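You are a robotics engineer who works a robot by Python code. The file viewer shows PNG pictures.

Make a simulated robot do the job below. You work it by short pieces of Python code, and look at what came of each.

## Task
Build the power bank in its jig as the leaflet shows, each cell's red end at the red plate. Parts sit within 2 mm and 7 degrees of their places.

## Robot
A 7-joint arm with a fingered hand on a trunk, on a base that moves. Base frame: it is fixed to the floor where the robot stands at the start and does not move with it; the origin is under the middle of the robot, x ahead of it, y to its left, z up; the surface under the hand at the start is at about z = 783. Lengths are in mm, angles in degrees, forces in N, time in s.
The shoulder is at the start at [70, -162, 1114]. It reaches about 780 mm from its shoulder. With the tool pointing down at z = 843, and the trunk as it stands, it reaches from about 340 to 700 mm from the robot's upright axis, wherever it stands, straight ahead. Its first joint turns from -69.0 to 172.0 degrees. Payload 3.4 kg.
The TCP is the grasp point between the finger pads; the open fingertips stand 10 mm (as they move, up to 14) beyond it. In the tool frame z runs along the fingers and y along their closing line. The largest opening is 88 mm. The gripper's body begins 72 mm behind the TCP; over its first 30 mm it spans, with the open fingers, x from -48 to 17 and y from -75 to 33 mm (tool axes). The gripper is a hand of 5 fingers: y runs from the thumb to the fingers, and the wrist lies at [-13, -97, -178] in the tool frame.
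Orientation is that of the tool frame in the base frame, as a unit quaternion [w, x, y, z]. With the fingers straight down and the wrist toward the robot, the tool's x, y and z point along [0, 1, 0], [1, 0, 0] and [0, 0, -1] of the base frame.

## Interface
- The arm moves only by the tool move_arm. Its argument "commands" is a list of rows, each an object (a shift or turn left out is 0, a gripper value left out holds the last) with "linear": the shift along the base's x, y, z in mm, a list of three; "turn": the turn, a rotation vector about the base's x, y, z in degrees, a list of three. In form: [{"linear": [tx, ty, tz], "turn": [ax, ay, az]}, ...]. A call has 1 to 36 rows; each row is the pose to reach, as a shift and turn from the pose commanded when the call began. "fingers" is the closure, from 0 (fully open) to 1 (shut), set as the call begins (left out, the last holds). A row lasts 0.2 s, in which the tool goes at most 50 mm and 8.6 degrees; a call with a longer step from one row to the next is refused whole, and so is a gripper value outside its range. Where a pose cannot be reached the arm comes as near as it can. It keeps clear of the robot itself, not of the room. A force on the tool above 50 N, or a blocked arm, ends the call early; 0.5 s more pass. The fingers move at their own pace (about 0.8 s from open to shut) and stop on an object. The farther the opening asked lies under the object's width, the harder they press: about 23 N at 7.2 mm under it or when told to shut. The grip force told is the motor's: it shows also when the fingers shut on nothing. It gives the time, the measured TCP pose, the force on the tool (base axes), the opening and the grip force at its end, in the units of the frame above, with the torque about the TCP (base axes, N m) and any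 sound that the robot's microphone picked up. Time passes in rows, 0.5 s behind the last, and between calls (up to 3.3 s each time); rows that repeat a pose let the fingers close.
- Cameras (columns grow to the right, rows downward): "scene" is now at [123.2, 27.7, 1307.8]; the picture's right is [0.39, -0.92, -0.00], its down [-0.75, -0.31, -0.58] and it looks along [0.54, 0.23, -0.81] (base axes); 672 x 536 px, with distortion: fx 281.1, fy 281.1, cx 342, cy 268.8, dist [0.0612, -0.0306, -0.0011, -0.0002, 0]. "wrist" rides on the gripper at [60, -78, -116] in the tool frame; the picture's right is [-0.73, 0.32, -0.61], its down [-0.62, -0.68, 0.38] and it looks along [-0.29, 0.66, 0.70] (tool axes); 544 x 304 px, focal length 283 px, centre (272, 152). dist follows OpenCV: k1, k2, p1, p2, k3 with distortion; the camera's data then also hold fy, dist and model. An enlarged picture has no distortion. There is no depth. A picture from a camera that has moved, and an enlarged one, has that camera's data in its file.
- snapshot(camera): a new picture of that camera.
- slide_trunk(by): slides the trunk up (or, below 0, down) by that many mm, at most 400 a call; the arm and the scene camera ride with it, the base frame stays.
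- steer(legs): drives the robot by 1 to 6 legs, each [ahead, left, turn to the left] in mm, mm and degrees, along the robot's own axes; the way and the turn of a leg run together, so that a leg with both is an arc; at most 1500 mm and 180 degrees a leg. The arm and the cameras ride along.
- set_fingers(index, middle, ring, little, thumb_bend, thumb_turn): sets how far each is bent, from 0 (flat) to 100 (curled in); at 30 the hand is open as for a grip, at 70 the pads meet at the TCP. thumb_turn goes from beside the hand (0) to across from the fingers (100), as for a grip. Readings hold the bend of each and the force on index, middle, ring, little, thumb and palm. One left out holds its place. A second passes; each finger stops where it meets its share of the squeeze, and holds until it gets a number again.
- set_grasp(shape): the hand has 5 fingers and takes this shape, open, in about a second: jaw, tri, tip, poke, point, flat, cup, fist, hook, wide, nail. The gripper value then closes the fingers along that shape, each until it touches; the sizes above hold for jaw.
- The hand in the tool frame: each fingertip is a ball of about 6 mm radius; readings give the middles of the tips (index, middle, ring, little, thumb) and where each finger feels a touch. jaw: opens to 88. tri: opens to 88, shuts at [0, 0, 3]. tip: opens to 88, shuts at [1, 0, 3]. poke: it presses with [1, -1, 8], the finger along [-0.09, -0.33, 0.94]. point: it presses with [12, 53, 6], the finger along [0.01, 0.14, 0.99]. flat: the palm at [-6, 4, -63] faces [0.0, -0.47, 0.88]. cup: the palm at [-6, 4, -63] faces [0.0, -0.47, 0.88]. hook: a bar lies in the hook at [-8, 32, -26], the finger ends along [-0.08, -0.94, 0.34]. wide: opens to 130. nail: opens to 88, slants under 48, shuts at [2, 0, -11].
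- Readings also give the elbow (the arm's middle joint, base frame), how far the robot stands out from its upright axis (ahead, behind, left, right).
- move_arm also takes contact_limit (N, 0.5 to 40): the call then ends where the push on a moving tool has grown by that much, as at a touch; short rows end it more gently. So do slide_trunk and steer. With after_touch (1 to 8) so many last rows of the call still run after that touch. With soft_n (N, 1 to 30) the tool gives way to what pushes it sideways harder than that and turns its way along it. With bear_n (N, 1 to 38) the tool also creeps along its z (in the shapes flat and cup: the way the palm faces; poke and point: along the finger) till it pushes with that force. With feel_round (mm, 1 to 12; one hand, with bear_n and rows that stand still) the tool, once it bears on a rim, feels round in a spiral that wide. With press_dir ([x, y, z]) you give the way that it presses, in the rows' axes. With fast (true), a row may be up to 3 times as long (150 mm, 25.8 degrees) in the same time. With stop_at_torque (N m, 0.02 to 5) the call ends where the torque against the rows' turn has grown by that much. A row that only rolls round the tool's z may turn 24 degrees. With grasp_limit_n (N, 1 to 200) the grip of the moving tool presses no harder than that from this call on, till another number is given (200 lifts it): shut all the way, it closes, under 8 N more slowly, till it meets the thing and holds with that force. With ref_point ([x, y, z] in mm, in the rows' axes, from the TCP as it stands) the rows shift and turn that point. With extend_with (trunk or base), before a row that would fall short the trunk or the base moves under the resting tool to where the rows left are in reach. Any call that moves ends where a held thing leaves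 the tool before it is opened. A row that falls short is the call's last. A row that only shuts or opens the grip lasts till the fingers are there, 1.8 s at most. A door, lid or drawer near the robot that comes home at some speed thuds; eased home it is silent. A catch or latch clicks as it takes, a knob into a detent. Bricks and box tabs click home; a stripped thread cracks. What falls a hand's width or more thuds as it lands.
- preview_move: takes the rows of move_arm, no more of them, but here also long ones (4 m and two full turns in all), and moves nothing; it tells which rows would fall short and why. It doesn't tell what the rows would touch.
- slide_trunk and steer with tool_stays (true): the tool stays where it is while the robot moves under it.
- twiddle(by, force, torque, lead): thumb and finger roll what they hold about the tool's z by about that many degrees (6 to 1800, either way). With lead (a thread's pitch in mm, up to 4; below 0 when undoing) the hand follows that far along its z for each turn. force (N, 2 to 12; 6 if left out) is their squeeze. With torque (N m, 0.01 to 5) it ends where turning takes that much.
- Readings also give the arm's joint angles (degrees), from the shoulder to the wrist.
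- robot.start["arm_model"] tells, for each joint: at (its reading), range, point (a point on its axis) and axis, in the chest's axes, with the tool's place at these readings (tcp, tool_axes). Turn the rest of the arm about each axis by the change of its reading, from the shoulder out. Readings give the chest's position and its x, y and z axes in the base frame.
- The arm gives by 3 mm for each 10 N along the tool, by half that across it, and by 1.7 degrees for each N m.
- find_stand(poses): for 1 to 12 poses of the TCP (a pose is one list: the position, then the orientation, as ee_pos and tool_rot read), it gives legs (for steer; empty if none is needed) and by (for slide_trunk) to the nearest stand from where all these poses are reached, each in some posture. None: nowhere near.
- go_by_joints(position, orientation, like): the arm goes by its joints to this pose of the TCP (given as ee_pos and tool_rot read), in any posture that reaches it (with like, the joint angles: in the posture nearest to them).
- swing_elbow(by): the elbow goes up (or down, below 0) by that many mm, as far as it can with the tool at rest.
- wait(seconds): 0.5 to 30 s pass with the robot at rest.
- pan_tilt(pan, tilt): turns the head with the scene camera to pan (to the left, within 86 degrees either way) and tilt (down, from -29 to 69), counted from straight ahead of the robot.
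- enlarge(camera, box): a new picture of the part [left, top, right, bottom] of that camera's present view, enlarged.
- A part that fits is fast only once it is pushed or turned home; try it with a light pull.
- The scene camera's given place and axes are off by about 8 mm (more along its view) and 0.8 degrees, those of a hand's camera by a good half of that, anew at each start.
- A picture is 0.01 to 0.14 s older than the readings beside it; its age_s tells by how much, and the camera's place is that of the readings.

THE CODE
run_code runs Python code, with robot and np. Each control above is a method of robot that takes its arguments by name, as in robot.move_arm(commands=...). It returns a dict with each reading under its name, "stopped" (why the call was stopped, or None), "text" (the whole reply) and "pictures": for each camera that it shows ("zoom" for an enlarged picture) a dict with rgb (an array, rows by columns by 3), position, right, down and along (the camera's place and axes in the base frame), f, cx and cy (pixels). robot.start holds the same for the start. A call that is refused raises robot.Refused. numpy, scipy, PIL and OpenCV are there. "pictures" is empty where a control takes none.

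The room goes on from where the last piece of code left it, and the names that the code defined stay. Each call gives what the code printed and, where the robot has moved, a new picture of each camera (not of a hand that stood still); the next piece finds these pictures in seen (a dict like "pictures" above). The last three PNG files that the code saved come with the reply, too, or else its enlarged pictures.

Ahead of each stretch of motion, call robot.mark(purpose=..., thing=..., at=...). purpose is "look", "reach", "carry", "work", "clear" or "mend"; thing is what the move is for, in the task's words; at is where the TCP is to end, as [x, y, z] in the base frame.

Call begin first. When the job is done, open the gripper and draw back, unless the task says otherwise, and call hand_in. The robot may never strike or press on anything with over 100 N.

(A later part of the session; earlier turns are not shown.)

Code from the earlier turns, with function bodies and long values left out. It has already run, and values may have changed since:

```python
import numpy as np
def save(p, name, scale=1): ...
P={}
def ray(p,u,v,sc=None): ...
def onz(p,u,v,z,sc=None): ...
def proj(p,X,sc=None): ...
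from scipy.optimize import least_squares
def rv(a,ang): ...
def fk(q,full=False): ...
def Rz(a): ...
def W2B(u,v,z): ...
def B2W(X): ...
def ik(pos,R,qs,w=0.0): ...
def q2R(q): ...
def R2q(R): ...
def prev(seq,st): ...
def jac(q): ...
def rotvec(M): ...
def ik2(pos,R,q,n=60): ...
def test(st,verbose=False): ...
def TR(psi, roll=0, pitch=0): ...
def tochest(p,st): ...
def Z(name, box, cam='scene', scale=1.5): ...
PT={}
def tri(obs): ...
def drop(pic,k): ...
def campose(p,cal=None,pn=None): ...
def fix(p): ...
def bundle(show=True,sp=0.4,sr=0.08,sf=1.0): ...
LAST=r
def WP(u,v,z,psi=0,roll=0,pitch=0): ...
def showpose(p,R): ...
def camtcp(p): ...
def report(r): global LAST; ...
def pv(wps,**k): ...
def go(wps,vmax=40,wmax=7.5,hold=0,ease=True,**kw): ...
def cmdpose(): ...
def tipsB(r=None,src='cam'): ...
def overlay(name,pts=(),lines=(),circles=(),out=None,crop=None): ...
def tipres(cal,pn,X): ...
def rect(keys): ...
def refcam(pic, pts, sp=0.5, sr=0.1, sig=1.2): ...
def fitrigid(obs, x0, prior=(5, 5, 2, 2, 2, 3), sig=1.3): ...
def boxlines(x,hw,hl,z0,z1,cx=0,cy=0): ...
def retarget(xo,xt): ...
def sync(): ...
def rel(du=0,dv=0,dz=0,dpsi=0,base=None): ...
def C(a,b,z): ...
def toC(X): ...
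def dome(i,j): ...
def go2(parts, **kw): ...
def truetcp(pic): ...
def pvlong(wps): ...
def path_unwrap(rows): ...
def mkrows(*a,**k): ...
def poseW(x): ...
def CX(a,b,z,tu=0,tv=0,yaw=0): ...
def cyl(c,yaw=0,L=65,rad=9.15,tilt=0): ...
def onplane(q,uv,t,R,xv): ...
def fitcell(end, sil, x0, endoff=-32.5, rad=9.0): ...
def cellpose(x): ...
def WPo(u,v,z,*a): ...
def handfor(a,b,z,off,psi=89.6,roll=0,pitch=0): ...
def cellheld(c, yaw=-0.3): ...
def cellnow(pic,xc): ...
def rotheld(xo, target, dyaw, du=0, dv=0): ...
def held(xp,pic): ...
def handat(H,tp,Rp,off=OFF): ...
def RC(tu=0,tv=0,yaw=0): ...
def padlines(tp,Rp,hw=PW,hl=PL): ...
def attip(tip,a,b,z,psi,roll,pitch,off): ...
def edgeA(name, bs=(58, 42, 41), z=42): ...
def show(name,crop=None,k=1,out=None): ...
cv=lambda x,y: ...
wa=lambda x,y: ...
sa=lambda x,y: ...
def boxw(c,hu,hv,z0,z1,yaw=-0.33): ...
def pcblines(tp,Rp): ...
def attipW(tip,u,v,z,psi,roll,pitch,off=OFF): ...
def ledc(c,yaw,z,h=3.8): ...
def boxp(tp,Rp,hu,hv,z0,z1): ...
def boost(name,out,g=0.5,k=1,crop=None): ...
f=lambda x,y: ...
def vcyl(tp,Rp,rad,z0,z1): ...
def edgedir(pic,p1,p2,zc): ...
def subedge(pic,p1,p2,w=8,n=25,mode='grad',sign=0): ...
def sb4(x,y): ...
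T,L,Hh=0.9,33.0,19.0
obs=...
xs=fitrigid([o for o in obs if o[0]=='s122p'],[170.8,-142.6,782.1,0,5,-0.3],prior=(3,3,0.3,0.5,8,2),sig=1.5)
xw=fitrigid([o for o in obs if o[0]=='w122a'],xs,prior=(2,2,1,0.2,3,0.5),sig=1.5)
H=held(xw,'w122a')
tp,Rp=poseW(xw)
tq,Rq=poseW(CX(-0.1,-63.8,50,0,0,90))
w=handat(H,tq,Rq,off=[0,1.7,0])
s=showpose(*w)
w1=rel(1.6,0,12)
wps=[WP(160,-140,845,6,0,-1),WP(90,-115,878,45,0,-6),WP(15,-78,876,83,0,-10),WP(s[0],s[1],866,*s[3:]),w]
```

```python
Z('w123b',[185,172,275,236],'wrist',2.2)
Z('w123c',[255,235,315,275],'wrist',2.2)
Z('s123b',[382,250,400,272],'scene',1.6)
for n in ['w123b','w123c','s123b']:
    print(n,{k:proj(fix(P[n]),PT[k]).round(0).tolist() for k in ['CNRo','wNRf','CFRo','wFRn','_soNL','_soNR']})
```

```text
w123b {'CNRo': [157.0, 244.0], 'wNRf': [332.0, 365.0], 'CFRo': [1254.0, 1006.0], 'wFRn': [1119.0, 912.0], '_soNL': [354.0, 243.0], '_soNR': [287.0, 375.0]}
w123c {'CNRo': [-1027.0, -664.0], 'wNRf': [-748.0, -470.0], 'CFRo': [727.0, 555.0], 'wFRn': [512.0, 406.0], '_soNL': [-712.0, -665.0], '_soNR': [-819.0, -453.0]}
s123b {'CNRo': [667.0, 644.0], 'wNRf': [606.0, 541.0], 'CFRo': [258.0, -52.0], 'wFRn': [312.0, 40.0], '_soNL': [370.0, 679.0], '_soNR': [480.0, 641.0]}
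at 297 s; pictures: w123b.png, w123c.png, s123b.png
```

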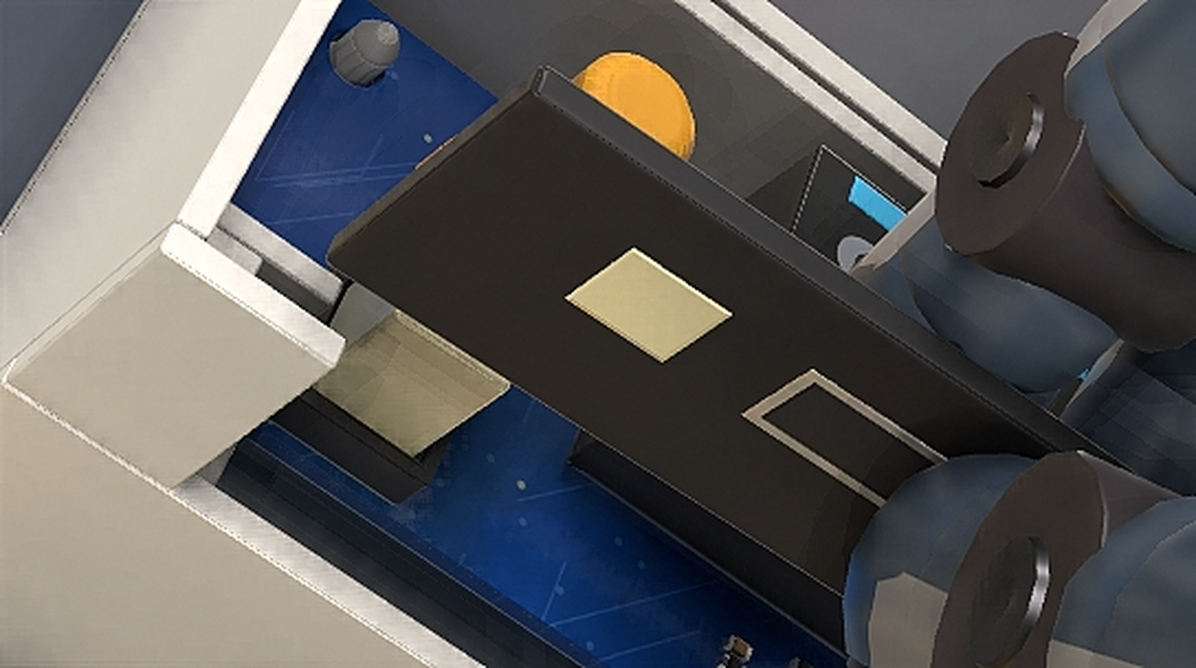

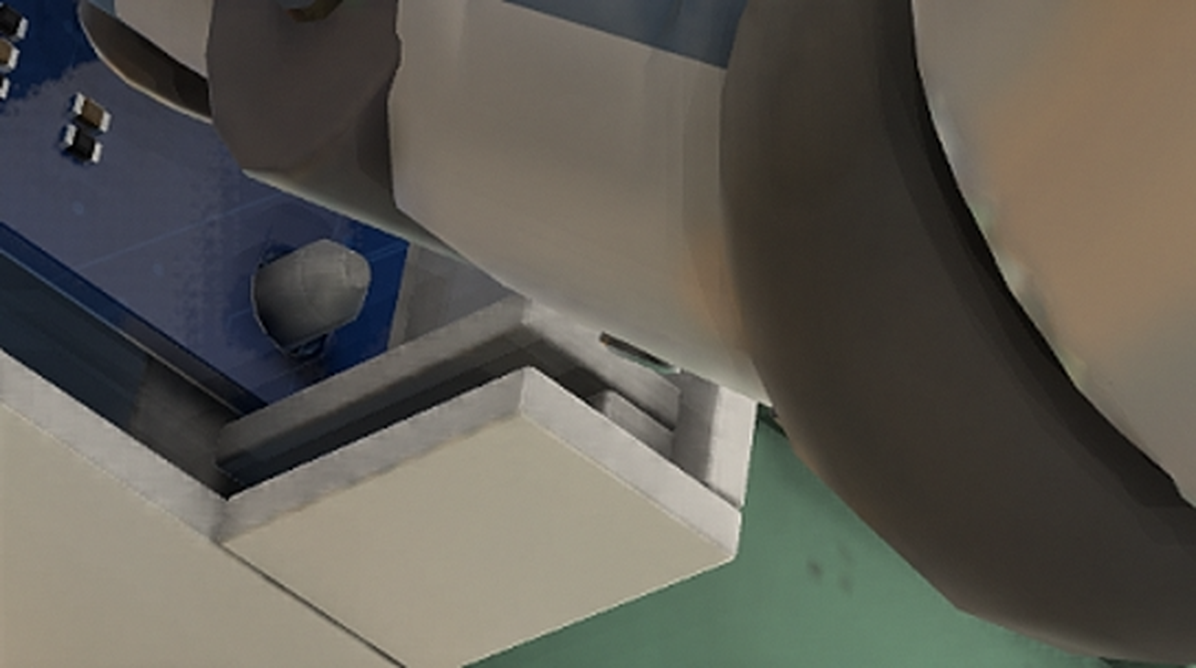

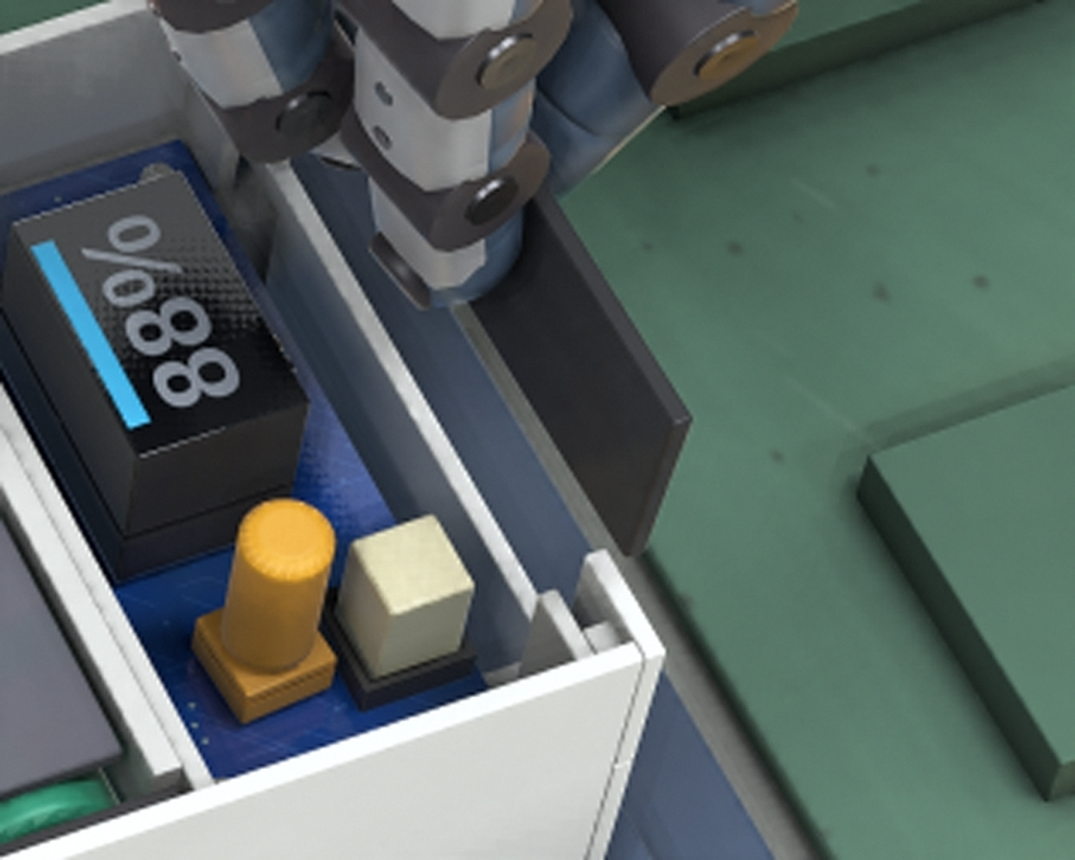

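```python
def fitpl(obs,lines,x0,prior=(5,5,5,10,10,10),sig=1.3,sigl=0.7):
    x0=np.array(x0,float); Q={a:fix(P[a]) for a in set([o[0] for o in obs]+[l[0] for l in lines])}
    def f(x):
        t,R=poseW(x); r=[(proj(Q[a],t+R@np.array(m,float))-uv)/sig for a,m,uv in obs]
        for a,m1,m2,uvs in lines:
            A=proj(Q[a],t+R@np.array(m1,float));B=proj(Q[a],t+R@np.array(m2,float)); d=(B-A)/np.linalg.norm(B-A); n=np.array([-d[1],d[0]])
            r.append((np.array(uvs)-A)@n/sigl)
        return np.concatenate(r+[(x-x0)/prior])
    s=least_squares(f,x0); sd=np.sqrt(np.diag(np.linalg.inv(s.jac.T@s.jac)))
    with np.printoptions(precision=2): print('fit',s.x,'+-',sd,'res',s.fun[:-6].round(1))
    return s.x
refcam([('w123b',{'CNRo':(161,248),'wNRf':(336,366)}),('w123c',{'CFRo':(736,558),'wFRn':(520,413)})],None,sp=0.8,sig=1.5)
refcam('s123b',{'_soNL':(364,690),'_soNR':(474,653),'CNRo':(663,655),'wNRf':(603,550)},sp=0.8)
obs=[('w123b',(-T,L,0),(327,261)),('w123b',(T,L,Hh),(544,65)),('w123b',(-T,L,Hh),(531,92)),
     ('s123b',(T,L,0),(628,559)),('s123b',(T,L,Hh),(675,425)),('s123b',(-T,L,Hh),(693,419))]
lines=[('w123b',(-T,L,0),(-T,-L,0),subedge('w123b',(345,276),(560,414),w=5)),
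       ('w123b',(T,L,Hh),(T,-L,Hh),subedge('w123b',(560,76),(930,333),w=5)),
       ('s123b',(T,L,0),(T,-L,0),subedge('s123b',(618,543),(476,316),w=5)),
       ('s123b',(-T,L,Hh),(-T,-L,Hh),subedge('s123b',(686,408),(565,210),w=5))]
xq=fitpl(obs,lines,CX(-0.1,-63.8,50,0,0,90))
tp,Rp=poseW(xq)
with np.printoptions(precision=2): print(toC(tp),'near',toC(tp+Rp@[0,L,0]),'far',toC(tp+Rp@[0,-L,0]),'top',toC(tp+Rp@[0,0,Hh]))
overlay('w123b',lines=boxp(tp,Rp,T,L,0,Hh),out='o1'); overlay('s123b',lines=boxp(tp,Rp,T,L,0,Hh),out='o2')
```

```text
refcam ('wrist', 168) [-0.09  0.24 -0.23  0.01  0.03 -0.02] before [-3.7 -4.4 -4.  -0.9 -8.9 -2.5 -8.3 -7.2] after [ 0.1 -1.4  0.1  2.  -0.3  2.1  0.1 -2.5]
refcam ('scene', 168) [ 0.35 -0.39 -0.27 -0.07 -0.03 -0.01] before [  6.3 -11.2   6.5 -11.7   4.2 -10.7   3.2  -9.5] after [ 1.2 -0.5  1.4 -1.  -0.7  0.2 -1.8  1.2]
fit [ -1.34 -71.03 842.93   2.03  -1.32  91.39] +- [0.04 0.05 0.05 0.1  0.12 0.1 ] res [-1.   0.4  0.5 -0.5  1.1  0.4 -1.4 -0.5 -0.7  1.8  0.7  1.1  0.8  1.3 -1.  -0.8 -2.1 -0.8  0.4  1. ]
[ -0.1  -65.43  52.03] near [-33.08 -66.47  51.24] far [ 32.87 -64.4   52.82] top [ -0.53 -66.11  71.01]
at 297 s; pictures: o1.png, o2.png
```

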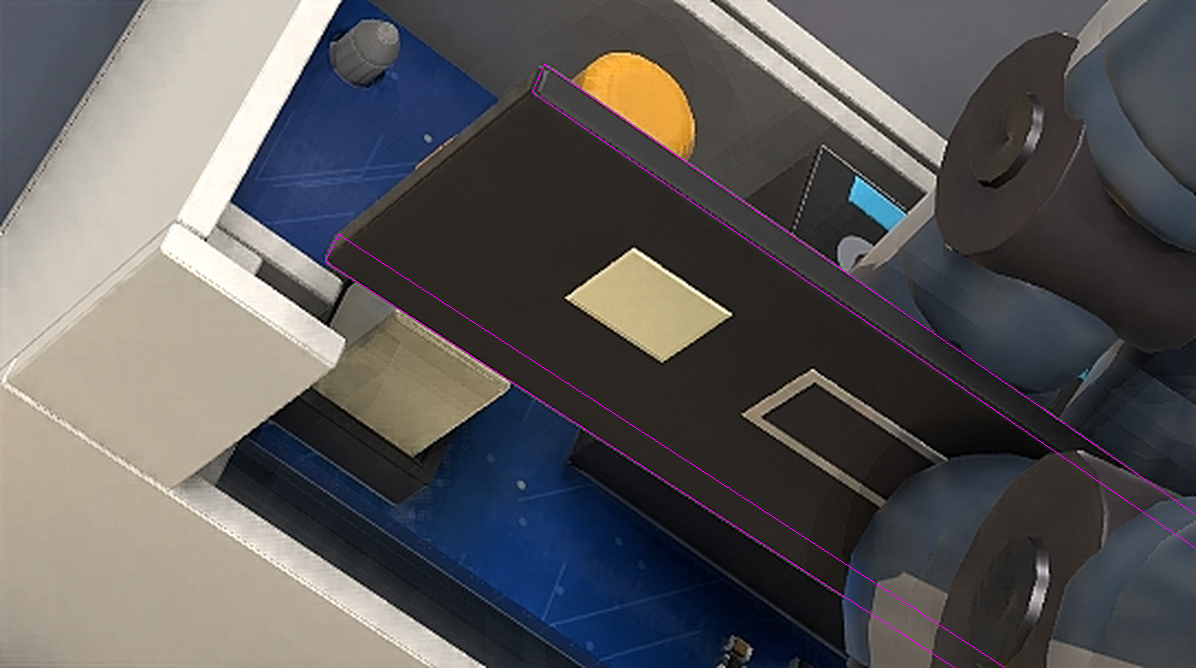

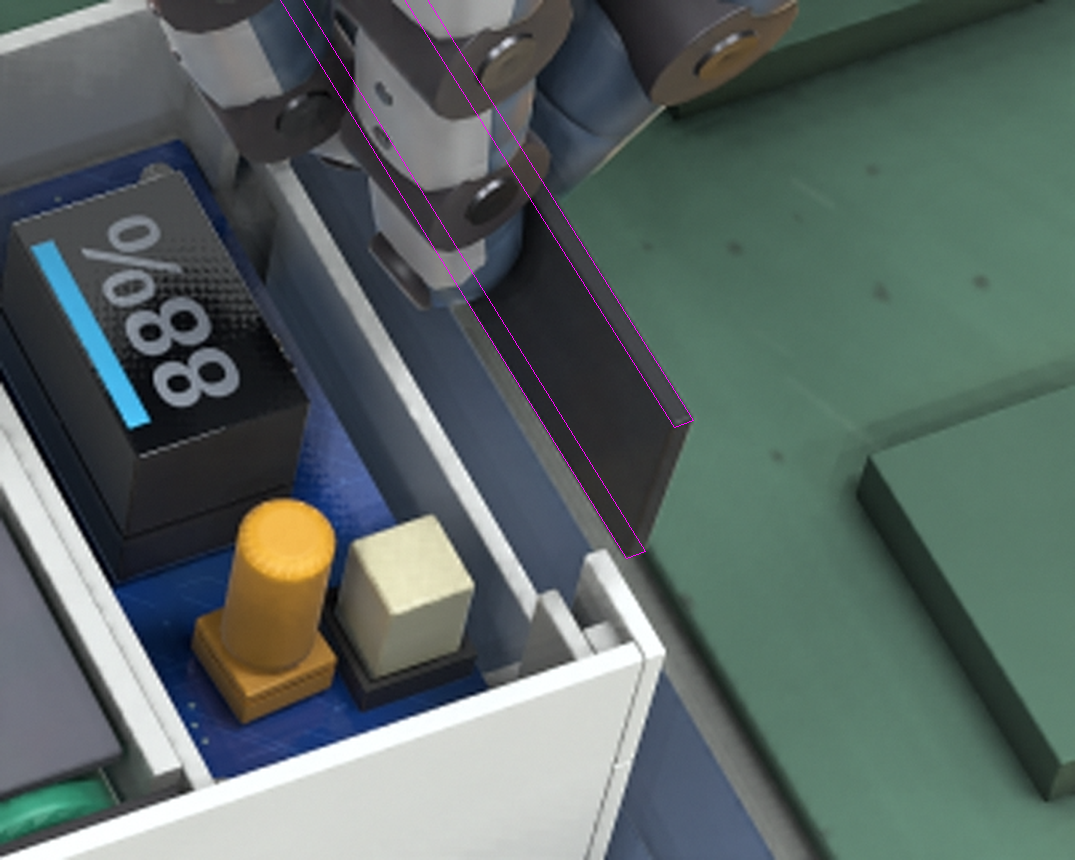

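```python
w1=retarget(xq,CX(-0.1,-63.3,47.5,0,0,90)); w=retarget(xq,CX(-0.1,-63.4,44.0,0,0,90)); print(showpose(*w))
r=go2([([w1,w],dict(vmax=2.5,wmax=1.5,ease=True,hold=1))],contact_limit=2.5)
Z('w124b',[185,172,275,236],'wrist',2.2)
Z('w124c',[255,225,315,265],'wrist',2.2)
Z('s124b',[382,250,400,272],'scene',1.6)
for n in ['w124b','w124c','s124b']:
    print(n,{k:proj(fix(P[n]),PT[k]).round(0).tolist() for k in ['CNRo','wNRf','CFRo','wFRn','_soNL','_soNR']})
```

```text
[ -0.3 -66.9 849.8  87.5   1.1  -8.8]
t 298.3 stopped: None
 cmd  [ -0.3 -66.9 849.8  87.5   1.1  -8.8]
 read [  1.2 -67.4 850.8  87.3   1.1  -8.9]
 cam  [  0.9 -68.5 850.8  87.3   0.9  -9.2]
 F(work) [-0.3 -0.3  1.9] gap 0.5 grip 9.2 ff [4.9, 3.9, 0.1, 0.2, 9.1, 0.1] q [78.4, 65.8, -94.8, 98.4, 129.8, -59.2, -78.7] chest z 1112.5
 tips [[8.0, 2.6, 2.5], [-7.3, 4.9, 3.1], [-21.6, -3.8, -54.7], [-30.5, -5.6, -60.0], [0.4, -5.7, 1.3]]
 > touch: [[8.0, 0.0, 2.0], [-7.9, 0.7, 2.2], -, -, [-0.1, -1.9, 1.4]]
 > joints allow a turn about the tool's z of: [40.0, -110.0]
w124b {'CNRo': [178.0, 226.0], 'wNRf': [366.0, 347.0], 'CFRo': [1347.0, 976.0], 'wFRn': [1205.0, 885.0], '_soNL': [391.0, 208.0], '_soNR': [324.0, 350.0]}
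w124c {'CNRo': [-994.0, -524.0], 'wNRf': [-693.0, -331.0], 'CFRo': [877.0, 676.0], 'wFRn': [649.0, 530.0], '_soNL': [-654.0, -554.0], '_soNR': [-760.0, -326.0]}
s124b {'CNRo': [668.0, 645.0], 'wNRf': [607.0, 541.0], 'CFRo': [259.0, -52.0], 'wFRn': [312.0, 40.0], '_soNL': [371.0, 679.0], '_soNR': [481.0, 642.0]}
at 298 s; pictures: scene, wrist, w124b.png, w124c.png, s124b.png
```

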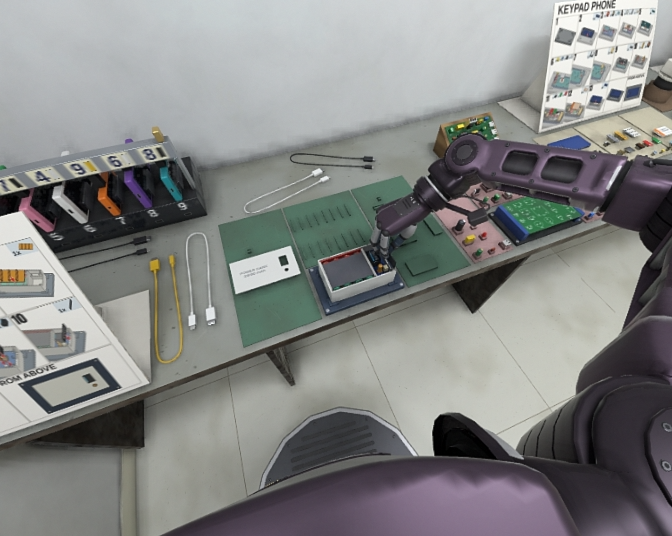

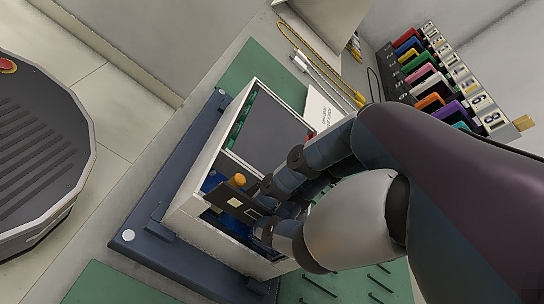

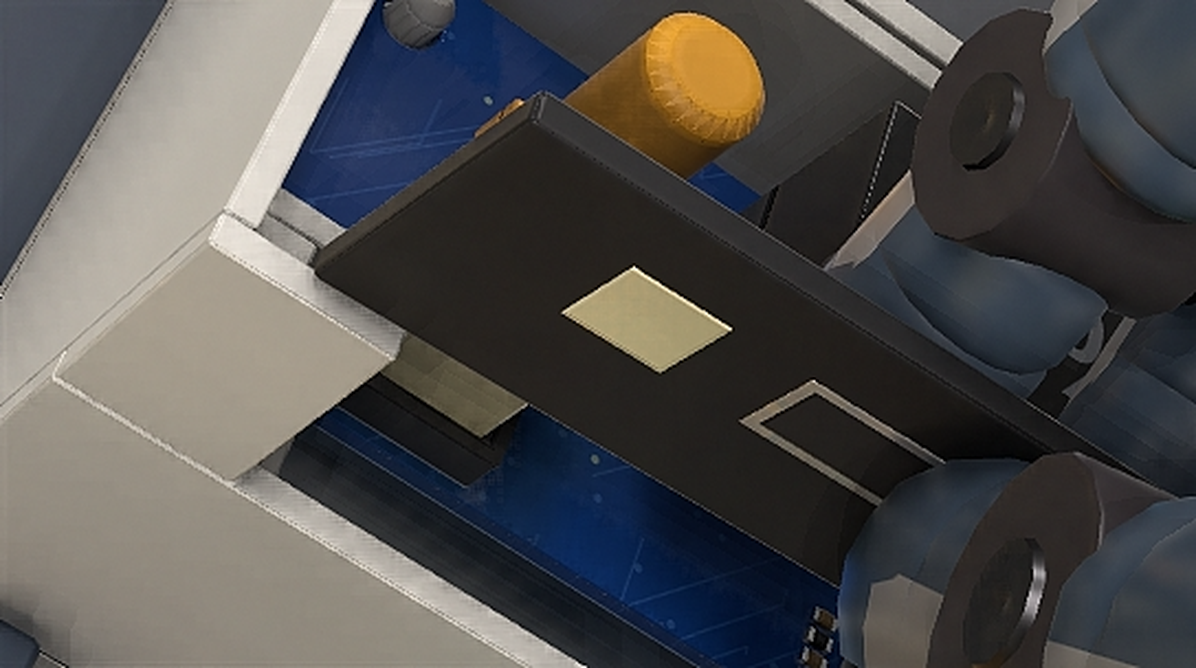

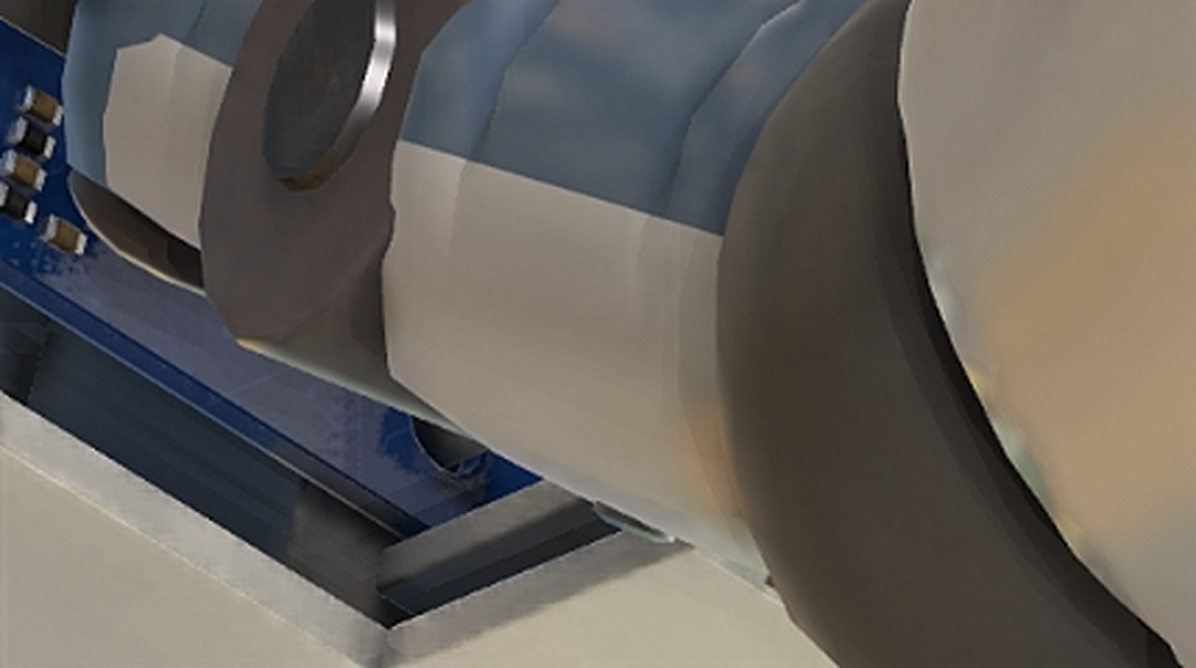

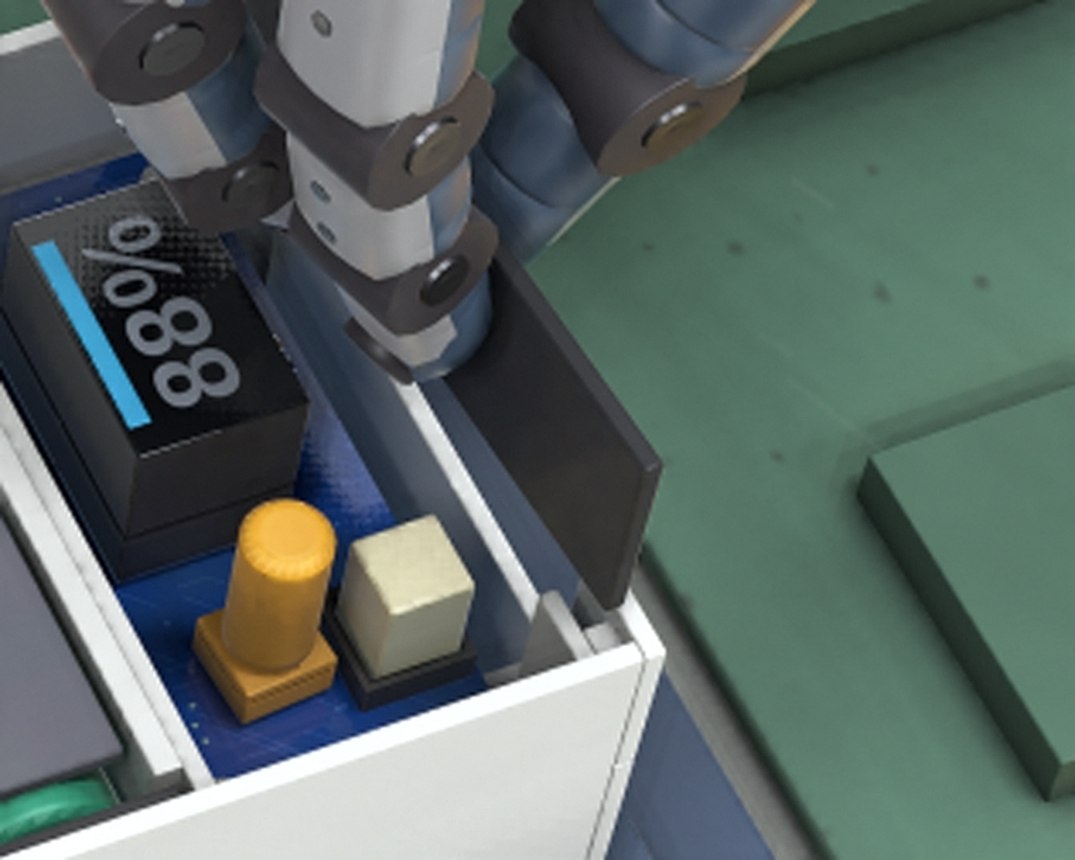

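```python
PT['wNRb']=onz(fix(P['w123b']),168,487,C(0,0,27.9)[2]); PT['wNRo_b']=onz(fix(P['w123b']),4,381,C(0,0,27.9)[2]); print(toC(PT['wNRb']),toC(PT['wNRo_b']))
PT['wFRib']=onz(fix(P['w123c']),229,497,C(0,0,27.9)[2]); print(toC(PT['wFRib']))
refcam([('w124b',{'CNRo':(210,243),'wNRf':(394,359),'wNRb':(229,483),'wNRo_b':(54,376)}),('w124c',{'wFRib':(391,628)})],None,sp=0.8,sig=1.5)
refcam('s124b',{'_soNL':(364,690),'_soNR':(474,653),'CNRo':(663,655)},sp=0.8)
obs=[('w124b',(-T,L,0),(314,272)),('w124b',(T,L,Hh),(544,91)),('w124b',(-T,L,Hh),(531,118)),
     ('s124b',(T,L,0),(605,613)),('s124b',(T,L,Hh),(646,471)),('s124b',(-T,L,Hh),(664,465))]
lines=[('w124b',(-T,L,0),(-T,-L,0),subedge('w124b',(420,339),(825,580),w=5)),
       ('w124b',(T,L,Hh),(T,-L,Hh),subedge('w124b',(560,101),(930,333),w=5)),
       ('s124b',(T,L,0),(T,-L,0),subedge('s124b',(575,569),(450,386),w=5)),
       ('s124b',(-T,L,Hh),(-T,-L,Hh),subedge('s124b',(657,455),(530,270),w=5))]
xq=fitpl(obs,lines,CX(-0.1,-63.8,45,0,0,90))
tp,Rp=poseW(xq)
with np.printoptions(precision=2): print(toC(tp),'near',toC(tp+Rp@[0,L,0]),'far',toC(tp+Rp@[0,-L,0]),'top',toC(tp+Rp@[0,0,Hh])); t,R=truetcp('w124b'); print('tcp',toC(t))
overlay('w124b',lines=boxp(tp,Rp,T,L,0,Hh),out='o1'); overlay('s124b',lines=boxp(tp,Rp,T,L,0,Hh),out='o2')
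print(LAST['ft_torque'])
```

```text
[-28.5 -67.2  27.9] [-39.  -67.3  27.9]
[ 27.9 -65.4  27.9]
refcam ('wrist', 169) [-1.33  0.31 -0.15  0.01  0.12 -0.  ] before [-32.  -16.7 -27.8 -12.  -30.1 -14.7 -30.2 -11.9 -40.8 -15.4] after [-0.9 -2.   2.2  1.8 -0.9 -1.9 -0.   1.7 -0.5  0.2]
refcam ('scene', 169) [ 0.24 -0.35 -0.05 -0.06 -0.03 -0.02] before [  7.  -10.9   7.1 -11.4   4.9 -10.4] after [ 0.7 -0.1  0.8 -0.6 -1.4  0.6]
fit [ -2.32 -68.69 835.14   1.68   2.14  93.23] +- [0.05 0.04 0.05 0.1  0.12 0.09] res [-0.2  1.6 -0.8 -1.6  0.6  1.3  0.9 -1.  -0.8  1.4  0.2  0.2  1.4  1.4  0.7 -2.4 -1.5 -0.7  0.6  1.1]
[ -1.1  -63.1   44.24] near [-34.01 -65.22  45.41] far [ 31.82 -60.97  43.06] top [ -0.38 -63.65  63.22]
tcp [  0.56 -62.96  59.59]
[-0.01, -0.03, 0.02]
at 298 s; pictures: o1.png, o2.png
```

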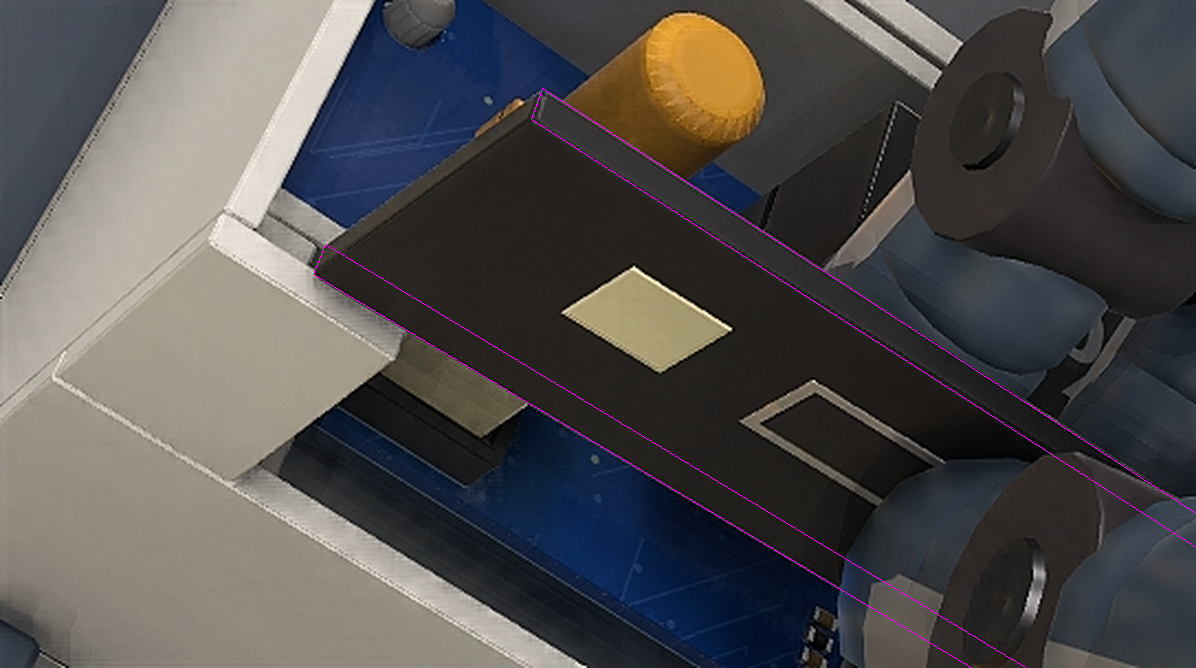

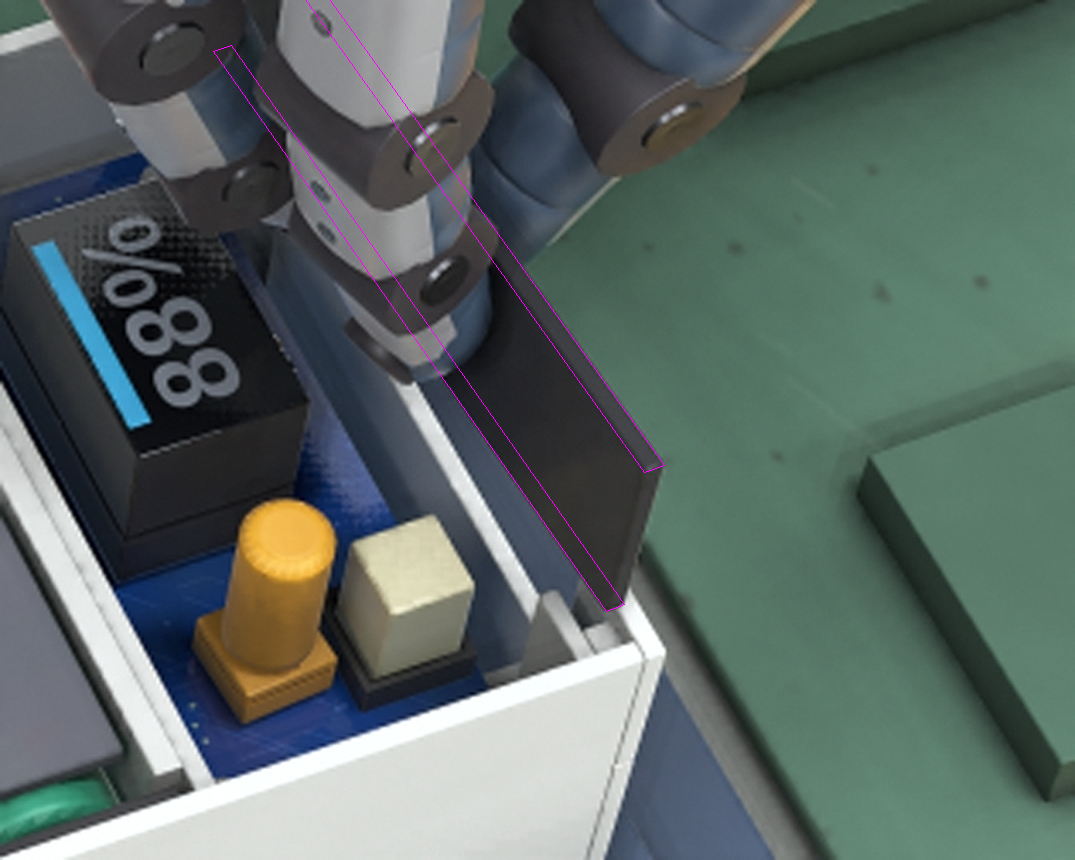

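```python
robot.mark(purpose='mend',thing='port plate',at=[float(x) for x in retarget(xq,CX(-0.1,-63.6,44.0,0,0,90))[0]])
w1=retarget(xq,CX(-0.3,-63.5,45.0,0.5,0,90.5)); w=retarget(xq,CX(-0.1,-63.6,44.2,0,0,90)); print(showpose(*w))
r=go2([([w1,w],dict(vmax=1.2,wmax=1.2,ease=False,hold=1))],contact_limit=3)
Z('w125b',[185,172,275,236],'wrist',2.2)
Z('w125c',[255,225,315,265],'wrist',2.2)
Z('s125b',[382,250,400,272],'scene',1.6)
for n in ['w125b','w125c','s125b']:
    print(n,{k:proj(fix(P[n]),PT[k]).round(0).tolist() for k in ['CNRo','wNRf','wNRb','wNRo_b','wFRib','_soNL','_soNR']})
```

```text
[  0.2 -67.  849.8  84.2  -1.1  -7.2]
t 299.7 stopped: None
 cmd  [  0.2 -67.  849.8  84.2  -1.1  -7.2]
 read [  1.  -67.8 851.   84.2  -1.2  -7.4]
 cam  [ -0.4 -68.2 851.7  84.3  -1.2  -7.7]
 F(work) [ 0.5  0.  -0.5] gap 0.4 grip 8.6 ff [5.0, 3.9, 0.0, 0.0, 8.9, 0.0] q [79.0, 67.8, -95.2, 102.3, 125.9, -54.7, -74.5] chest z 1112.4
 tips [[8.0, 2.6, 2.5], [-7.3, 4.9, 3.1], [-21.6, -3.8, -54.7], [-30.5, -5.6, -60.0], [0.4, -5.7, 1.3]]
 > touch: [[8.3, -0.7, 1.7], [-8.8, 1.3, 3.3], -, -, [-0.2, -2.1, 1.8]]
 > joints allow a turn about the tool's z of: [40.0, -120.0]
w125b {'CNRo': [182.0, 270.0], 'wNRf': [372.0, 383.0], 'wNRb': [197.0, 490.0], 'wNRo_b': [20.0, 393.0], 'wFRib': [1007.0, 912.0], '_soNL': [380.0, 213.0], '_soNR': [319.0, 364.0]}
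w125c {'CNRo': [-989.0, -455.0], 'wNRf': [-684.0, -274.0], 'wNRb': [-963.0, -103.0], 'wNRo_b': [-1247.0, -258.0], 'wFRib': [333.0, 573.0], '_soNL': [-670.0, -546.0], '_soNR': [-768.0, -304.0]}
s125b {'CNRo': [667.0, 645.0], 'wNRf': [606.0, 541.0], 'wNRb': [580.0, 652.0], 'wNRo_b': [639.0, 750.0], 'wFRib': [274.0, 161.0], '_soNL': [370.0, 679.0], '_soNR': [480.0, 642.0]}
at 300 s; pictures: scene, wrist, w125b.png, w125c.png, s125b.png
```

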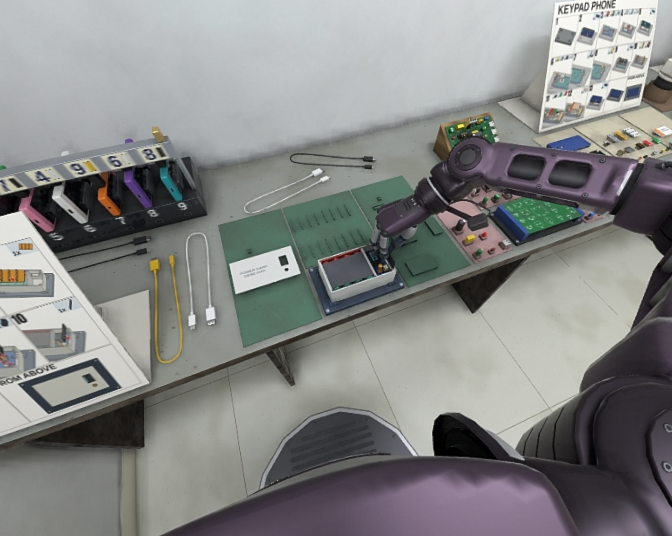

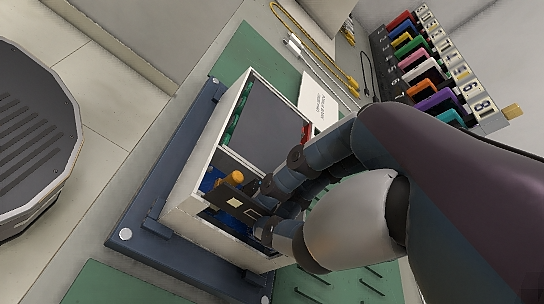

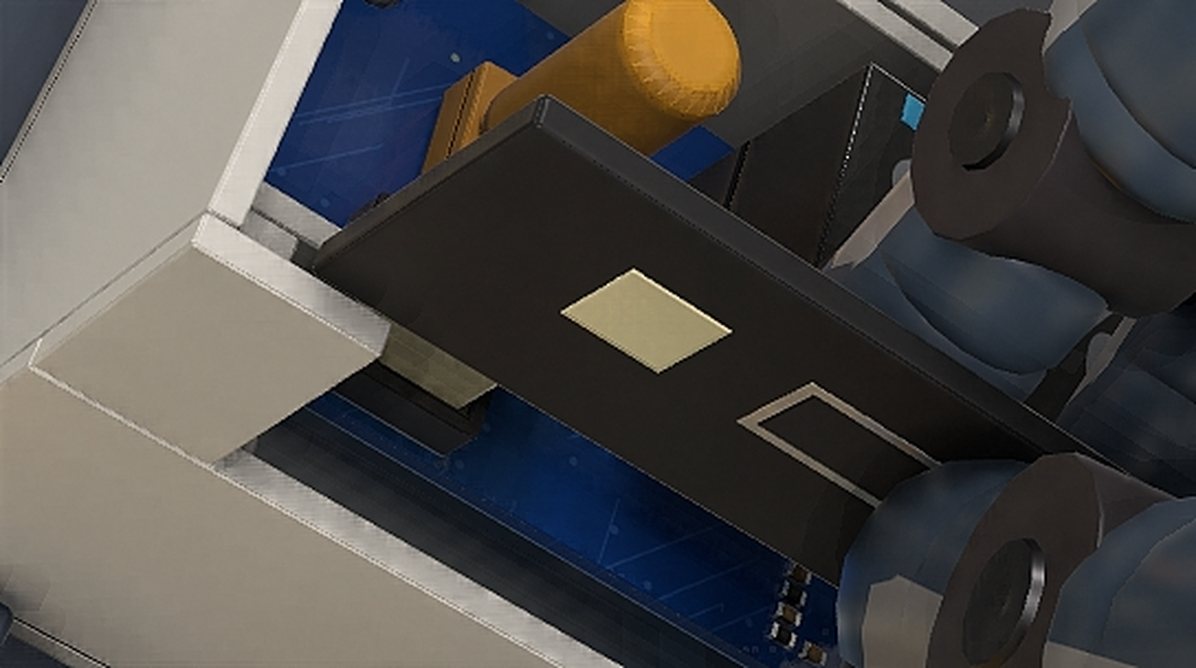

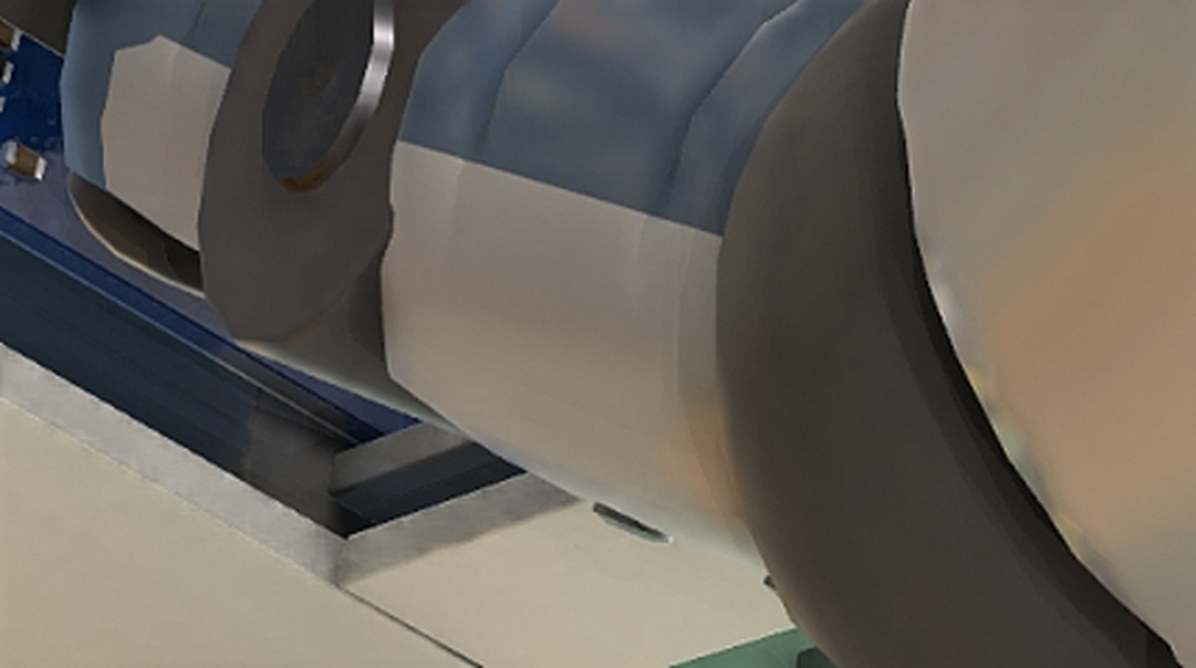

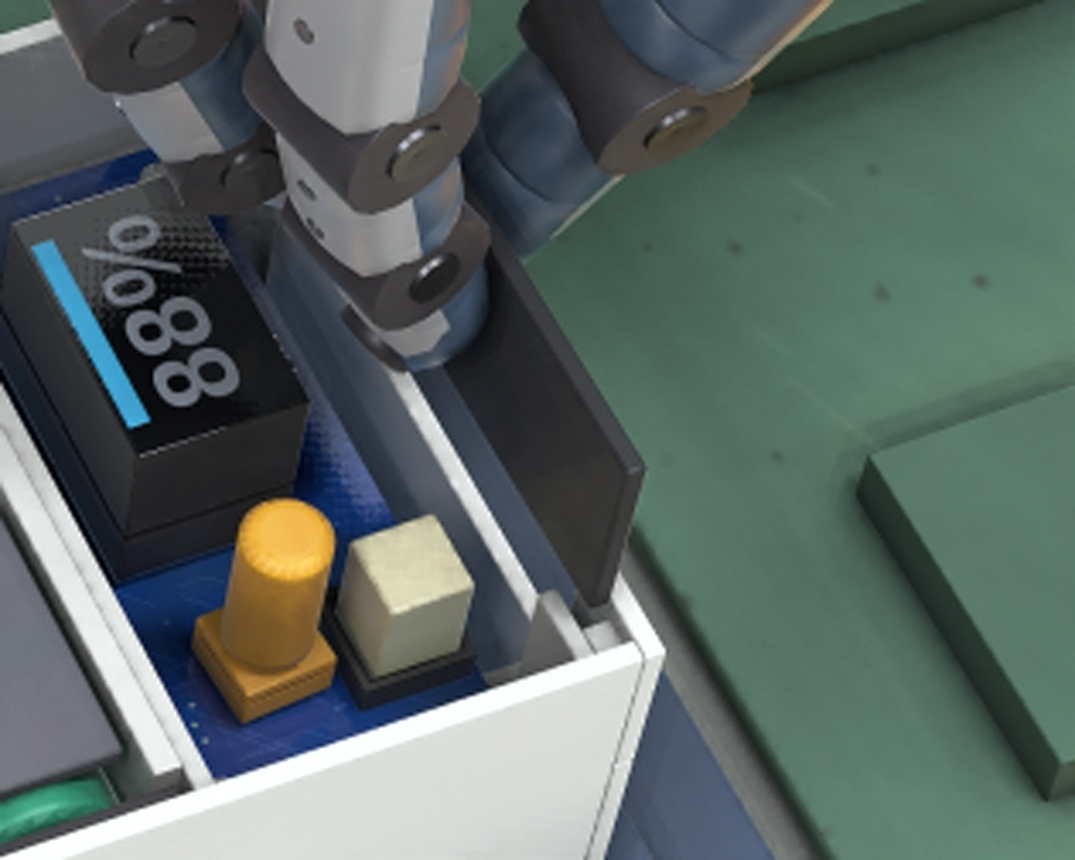

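```python
refcam([('w125b',{'CNRo':(192,244),'wNRf':(381,355),'wNRb':(208,467),'wNRo_b':(30,369)}),('w125c',{'wFRib':(346,538)})],None,sp=0.8,sig=1.5)
refcam('s125b',{'_soNL':(364,690),'_soNR':(474,653),'CNRo':(663,655)},sp=0.8)
obs=[('w125b',(-T,L,0),(312,270)),('w125b',(T,L,Hh),(546,94)),('w125b',(-T,L,Hh),(532,121)),
     ('s125b',(T,L,0),(591,609)),('s125b',(T,L,Hh),(629,474)),('s125b',(-T,L,Hh),(647,468))]
lines=[('w125b',(-T,L,0),(-T,-L,0),subedge('w125b',(420,337),(825,579),w=5)),
       ('w125b',(T,L,Hh),(T,-L,Hh),subedge('w125b',(560,103),(930,334),w=5)),
       ('s125b',(T,L,0),(T,-L,0),subedge('s125b',(565,568),(448,376),w=5)),
       ('s125b',(-T,L,Hh),(-T,-L,Hh),subedge('s125b',(641,458),(528,268),w=5))]
xq=fitpl(obs,lines,CX(-0.1,-63.8,45,0,0,90))
tp,Rp=poseW(xq)
with np.printoptions(precision=2): print(toC(tp),'near',toC(tp+Rp@[0,L,0]),'far',toC(tp+Rp@[0,-L,0]),'top',toC(tp+Rp@[0,0,Hh])); t,R=truetcp('w125b'); print('tcp',toC(t))
overlay('w125b',lines=boxp(tp,Rp,T,L,0,Hh),out='o1'); overlay('s125b',lines=boxp(tp,Rp,T,L,0,Hh),out='o2')
```

```text
refcam ('wrist', 170) [ 0.08 -1.05 -0.67  0.    0.05 -0.03] before [-10.4  25.8  -9.   27.9 -10.5  22.6 -10.2  23.7 -13.1  35.1] after [-0.1 -0.2  0.9  2.4 -0.8 -1.4 -0.1 -0.6 -0.1 -0.1]
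refcam ('scene', 170) [ 0.25 -0.33 -0.05 -0.06 -0.03 -0.02] before [  6.2 -10.8   6.4 -11.3   4.1 -10.3] after [ 0.7 -0.1  0.8 -0.6 -1.4  0.6]
fit [ -1.39 -69.59 835.42   0.49   0.69  90.3 ] +- [0.05 0.04 0.05 0.1  0.12 0.09] res [ 0.3  1.9 -0.6 -1.7  1.7  1.5  0.3  0.5 -0.7  2.2  0.9  1.5  0.7  2.5  1.6 -3.9 -2.2 -1.   0.5  1.4]
[ -0.16 -63.99  44.52] near [-33.16 -64.41  44.91] far [ 32.83 -63.57  44.12] top [  0.07 -64.15  63.52]
tcp [  1.12 -63.64  60.08]
at 300 s; pictures: o1.png, o2.png
```

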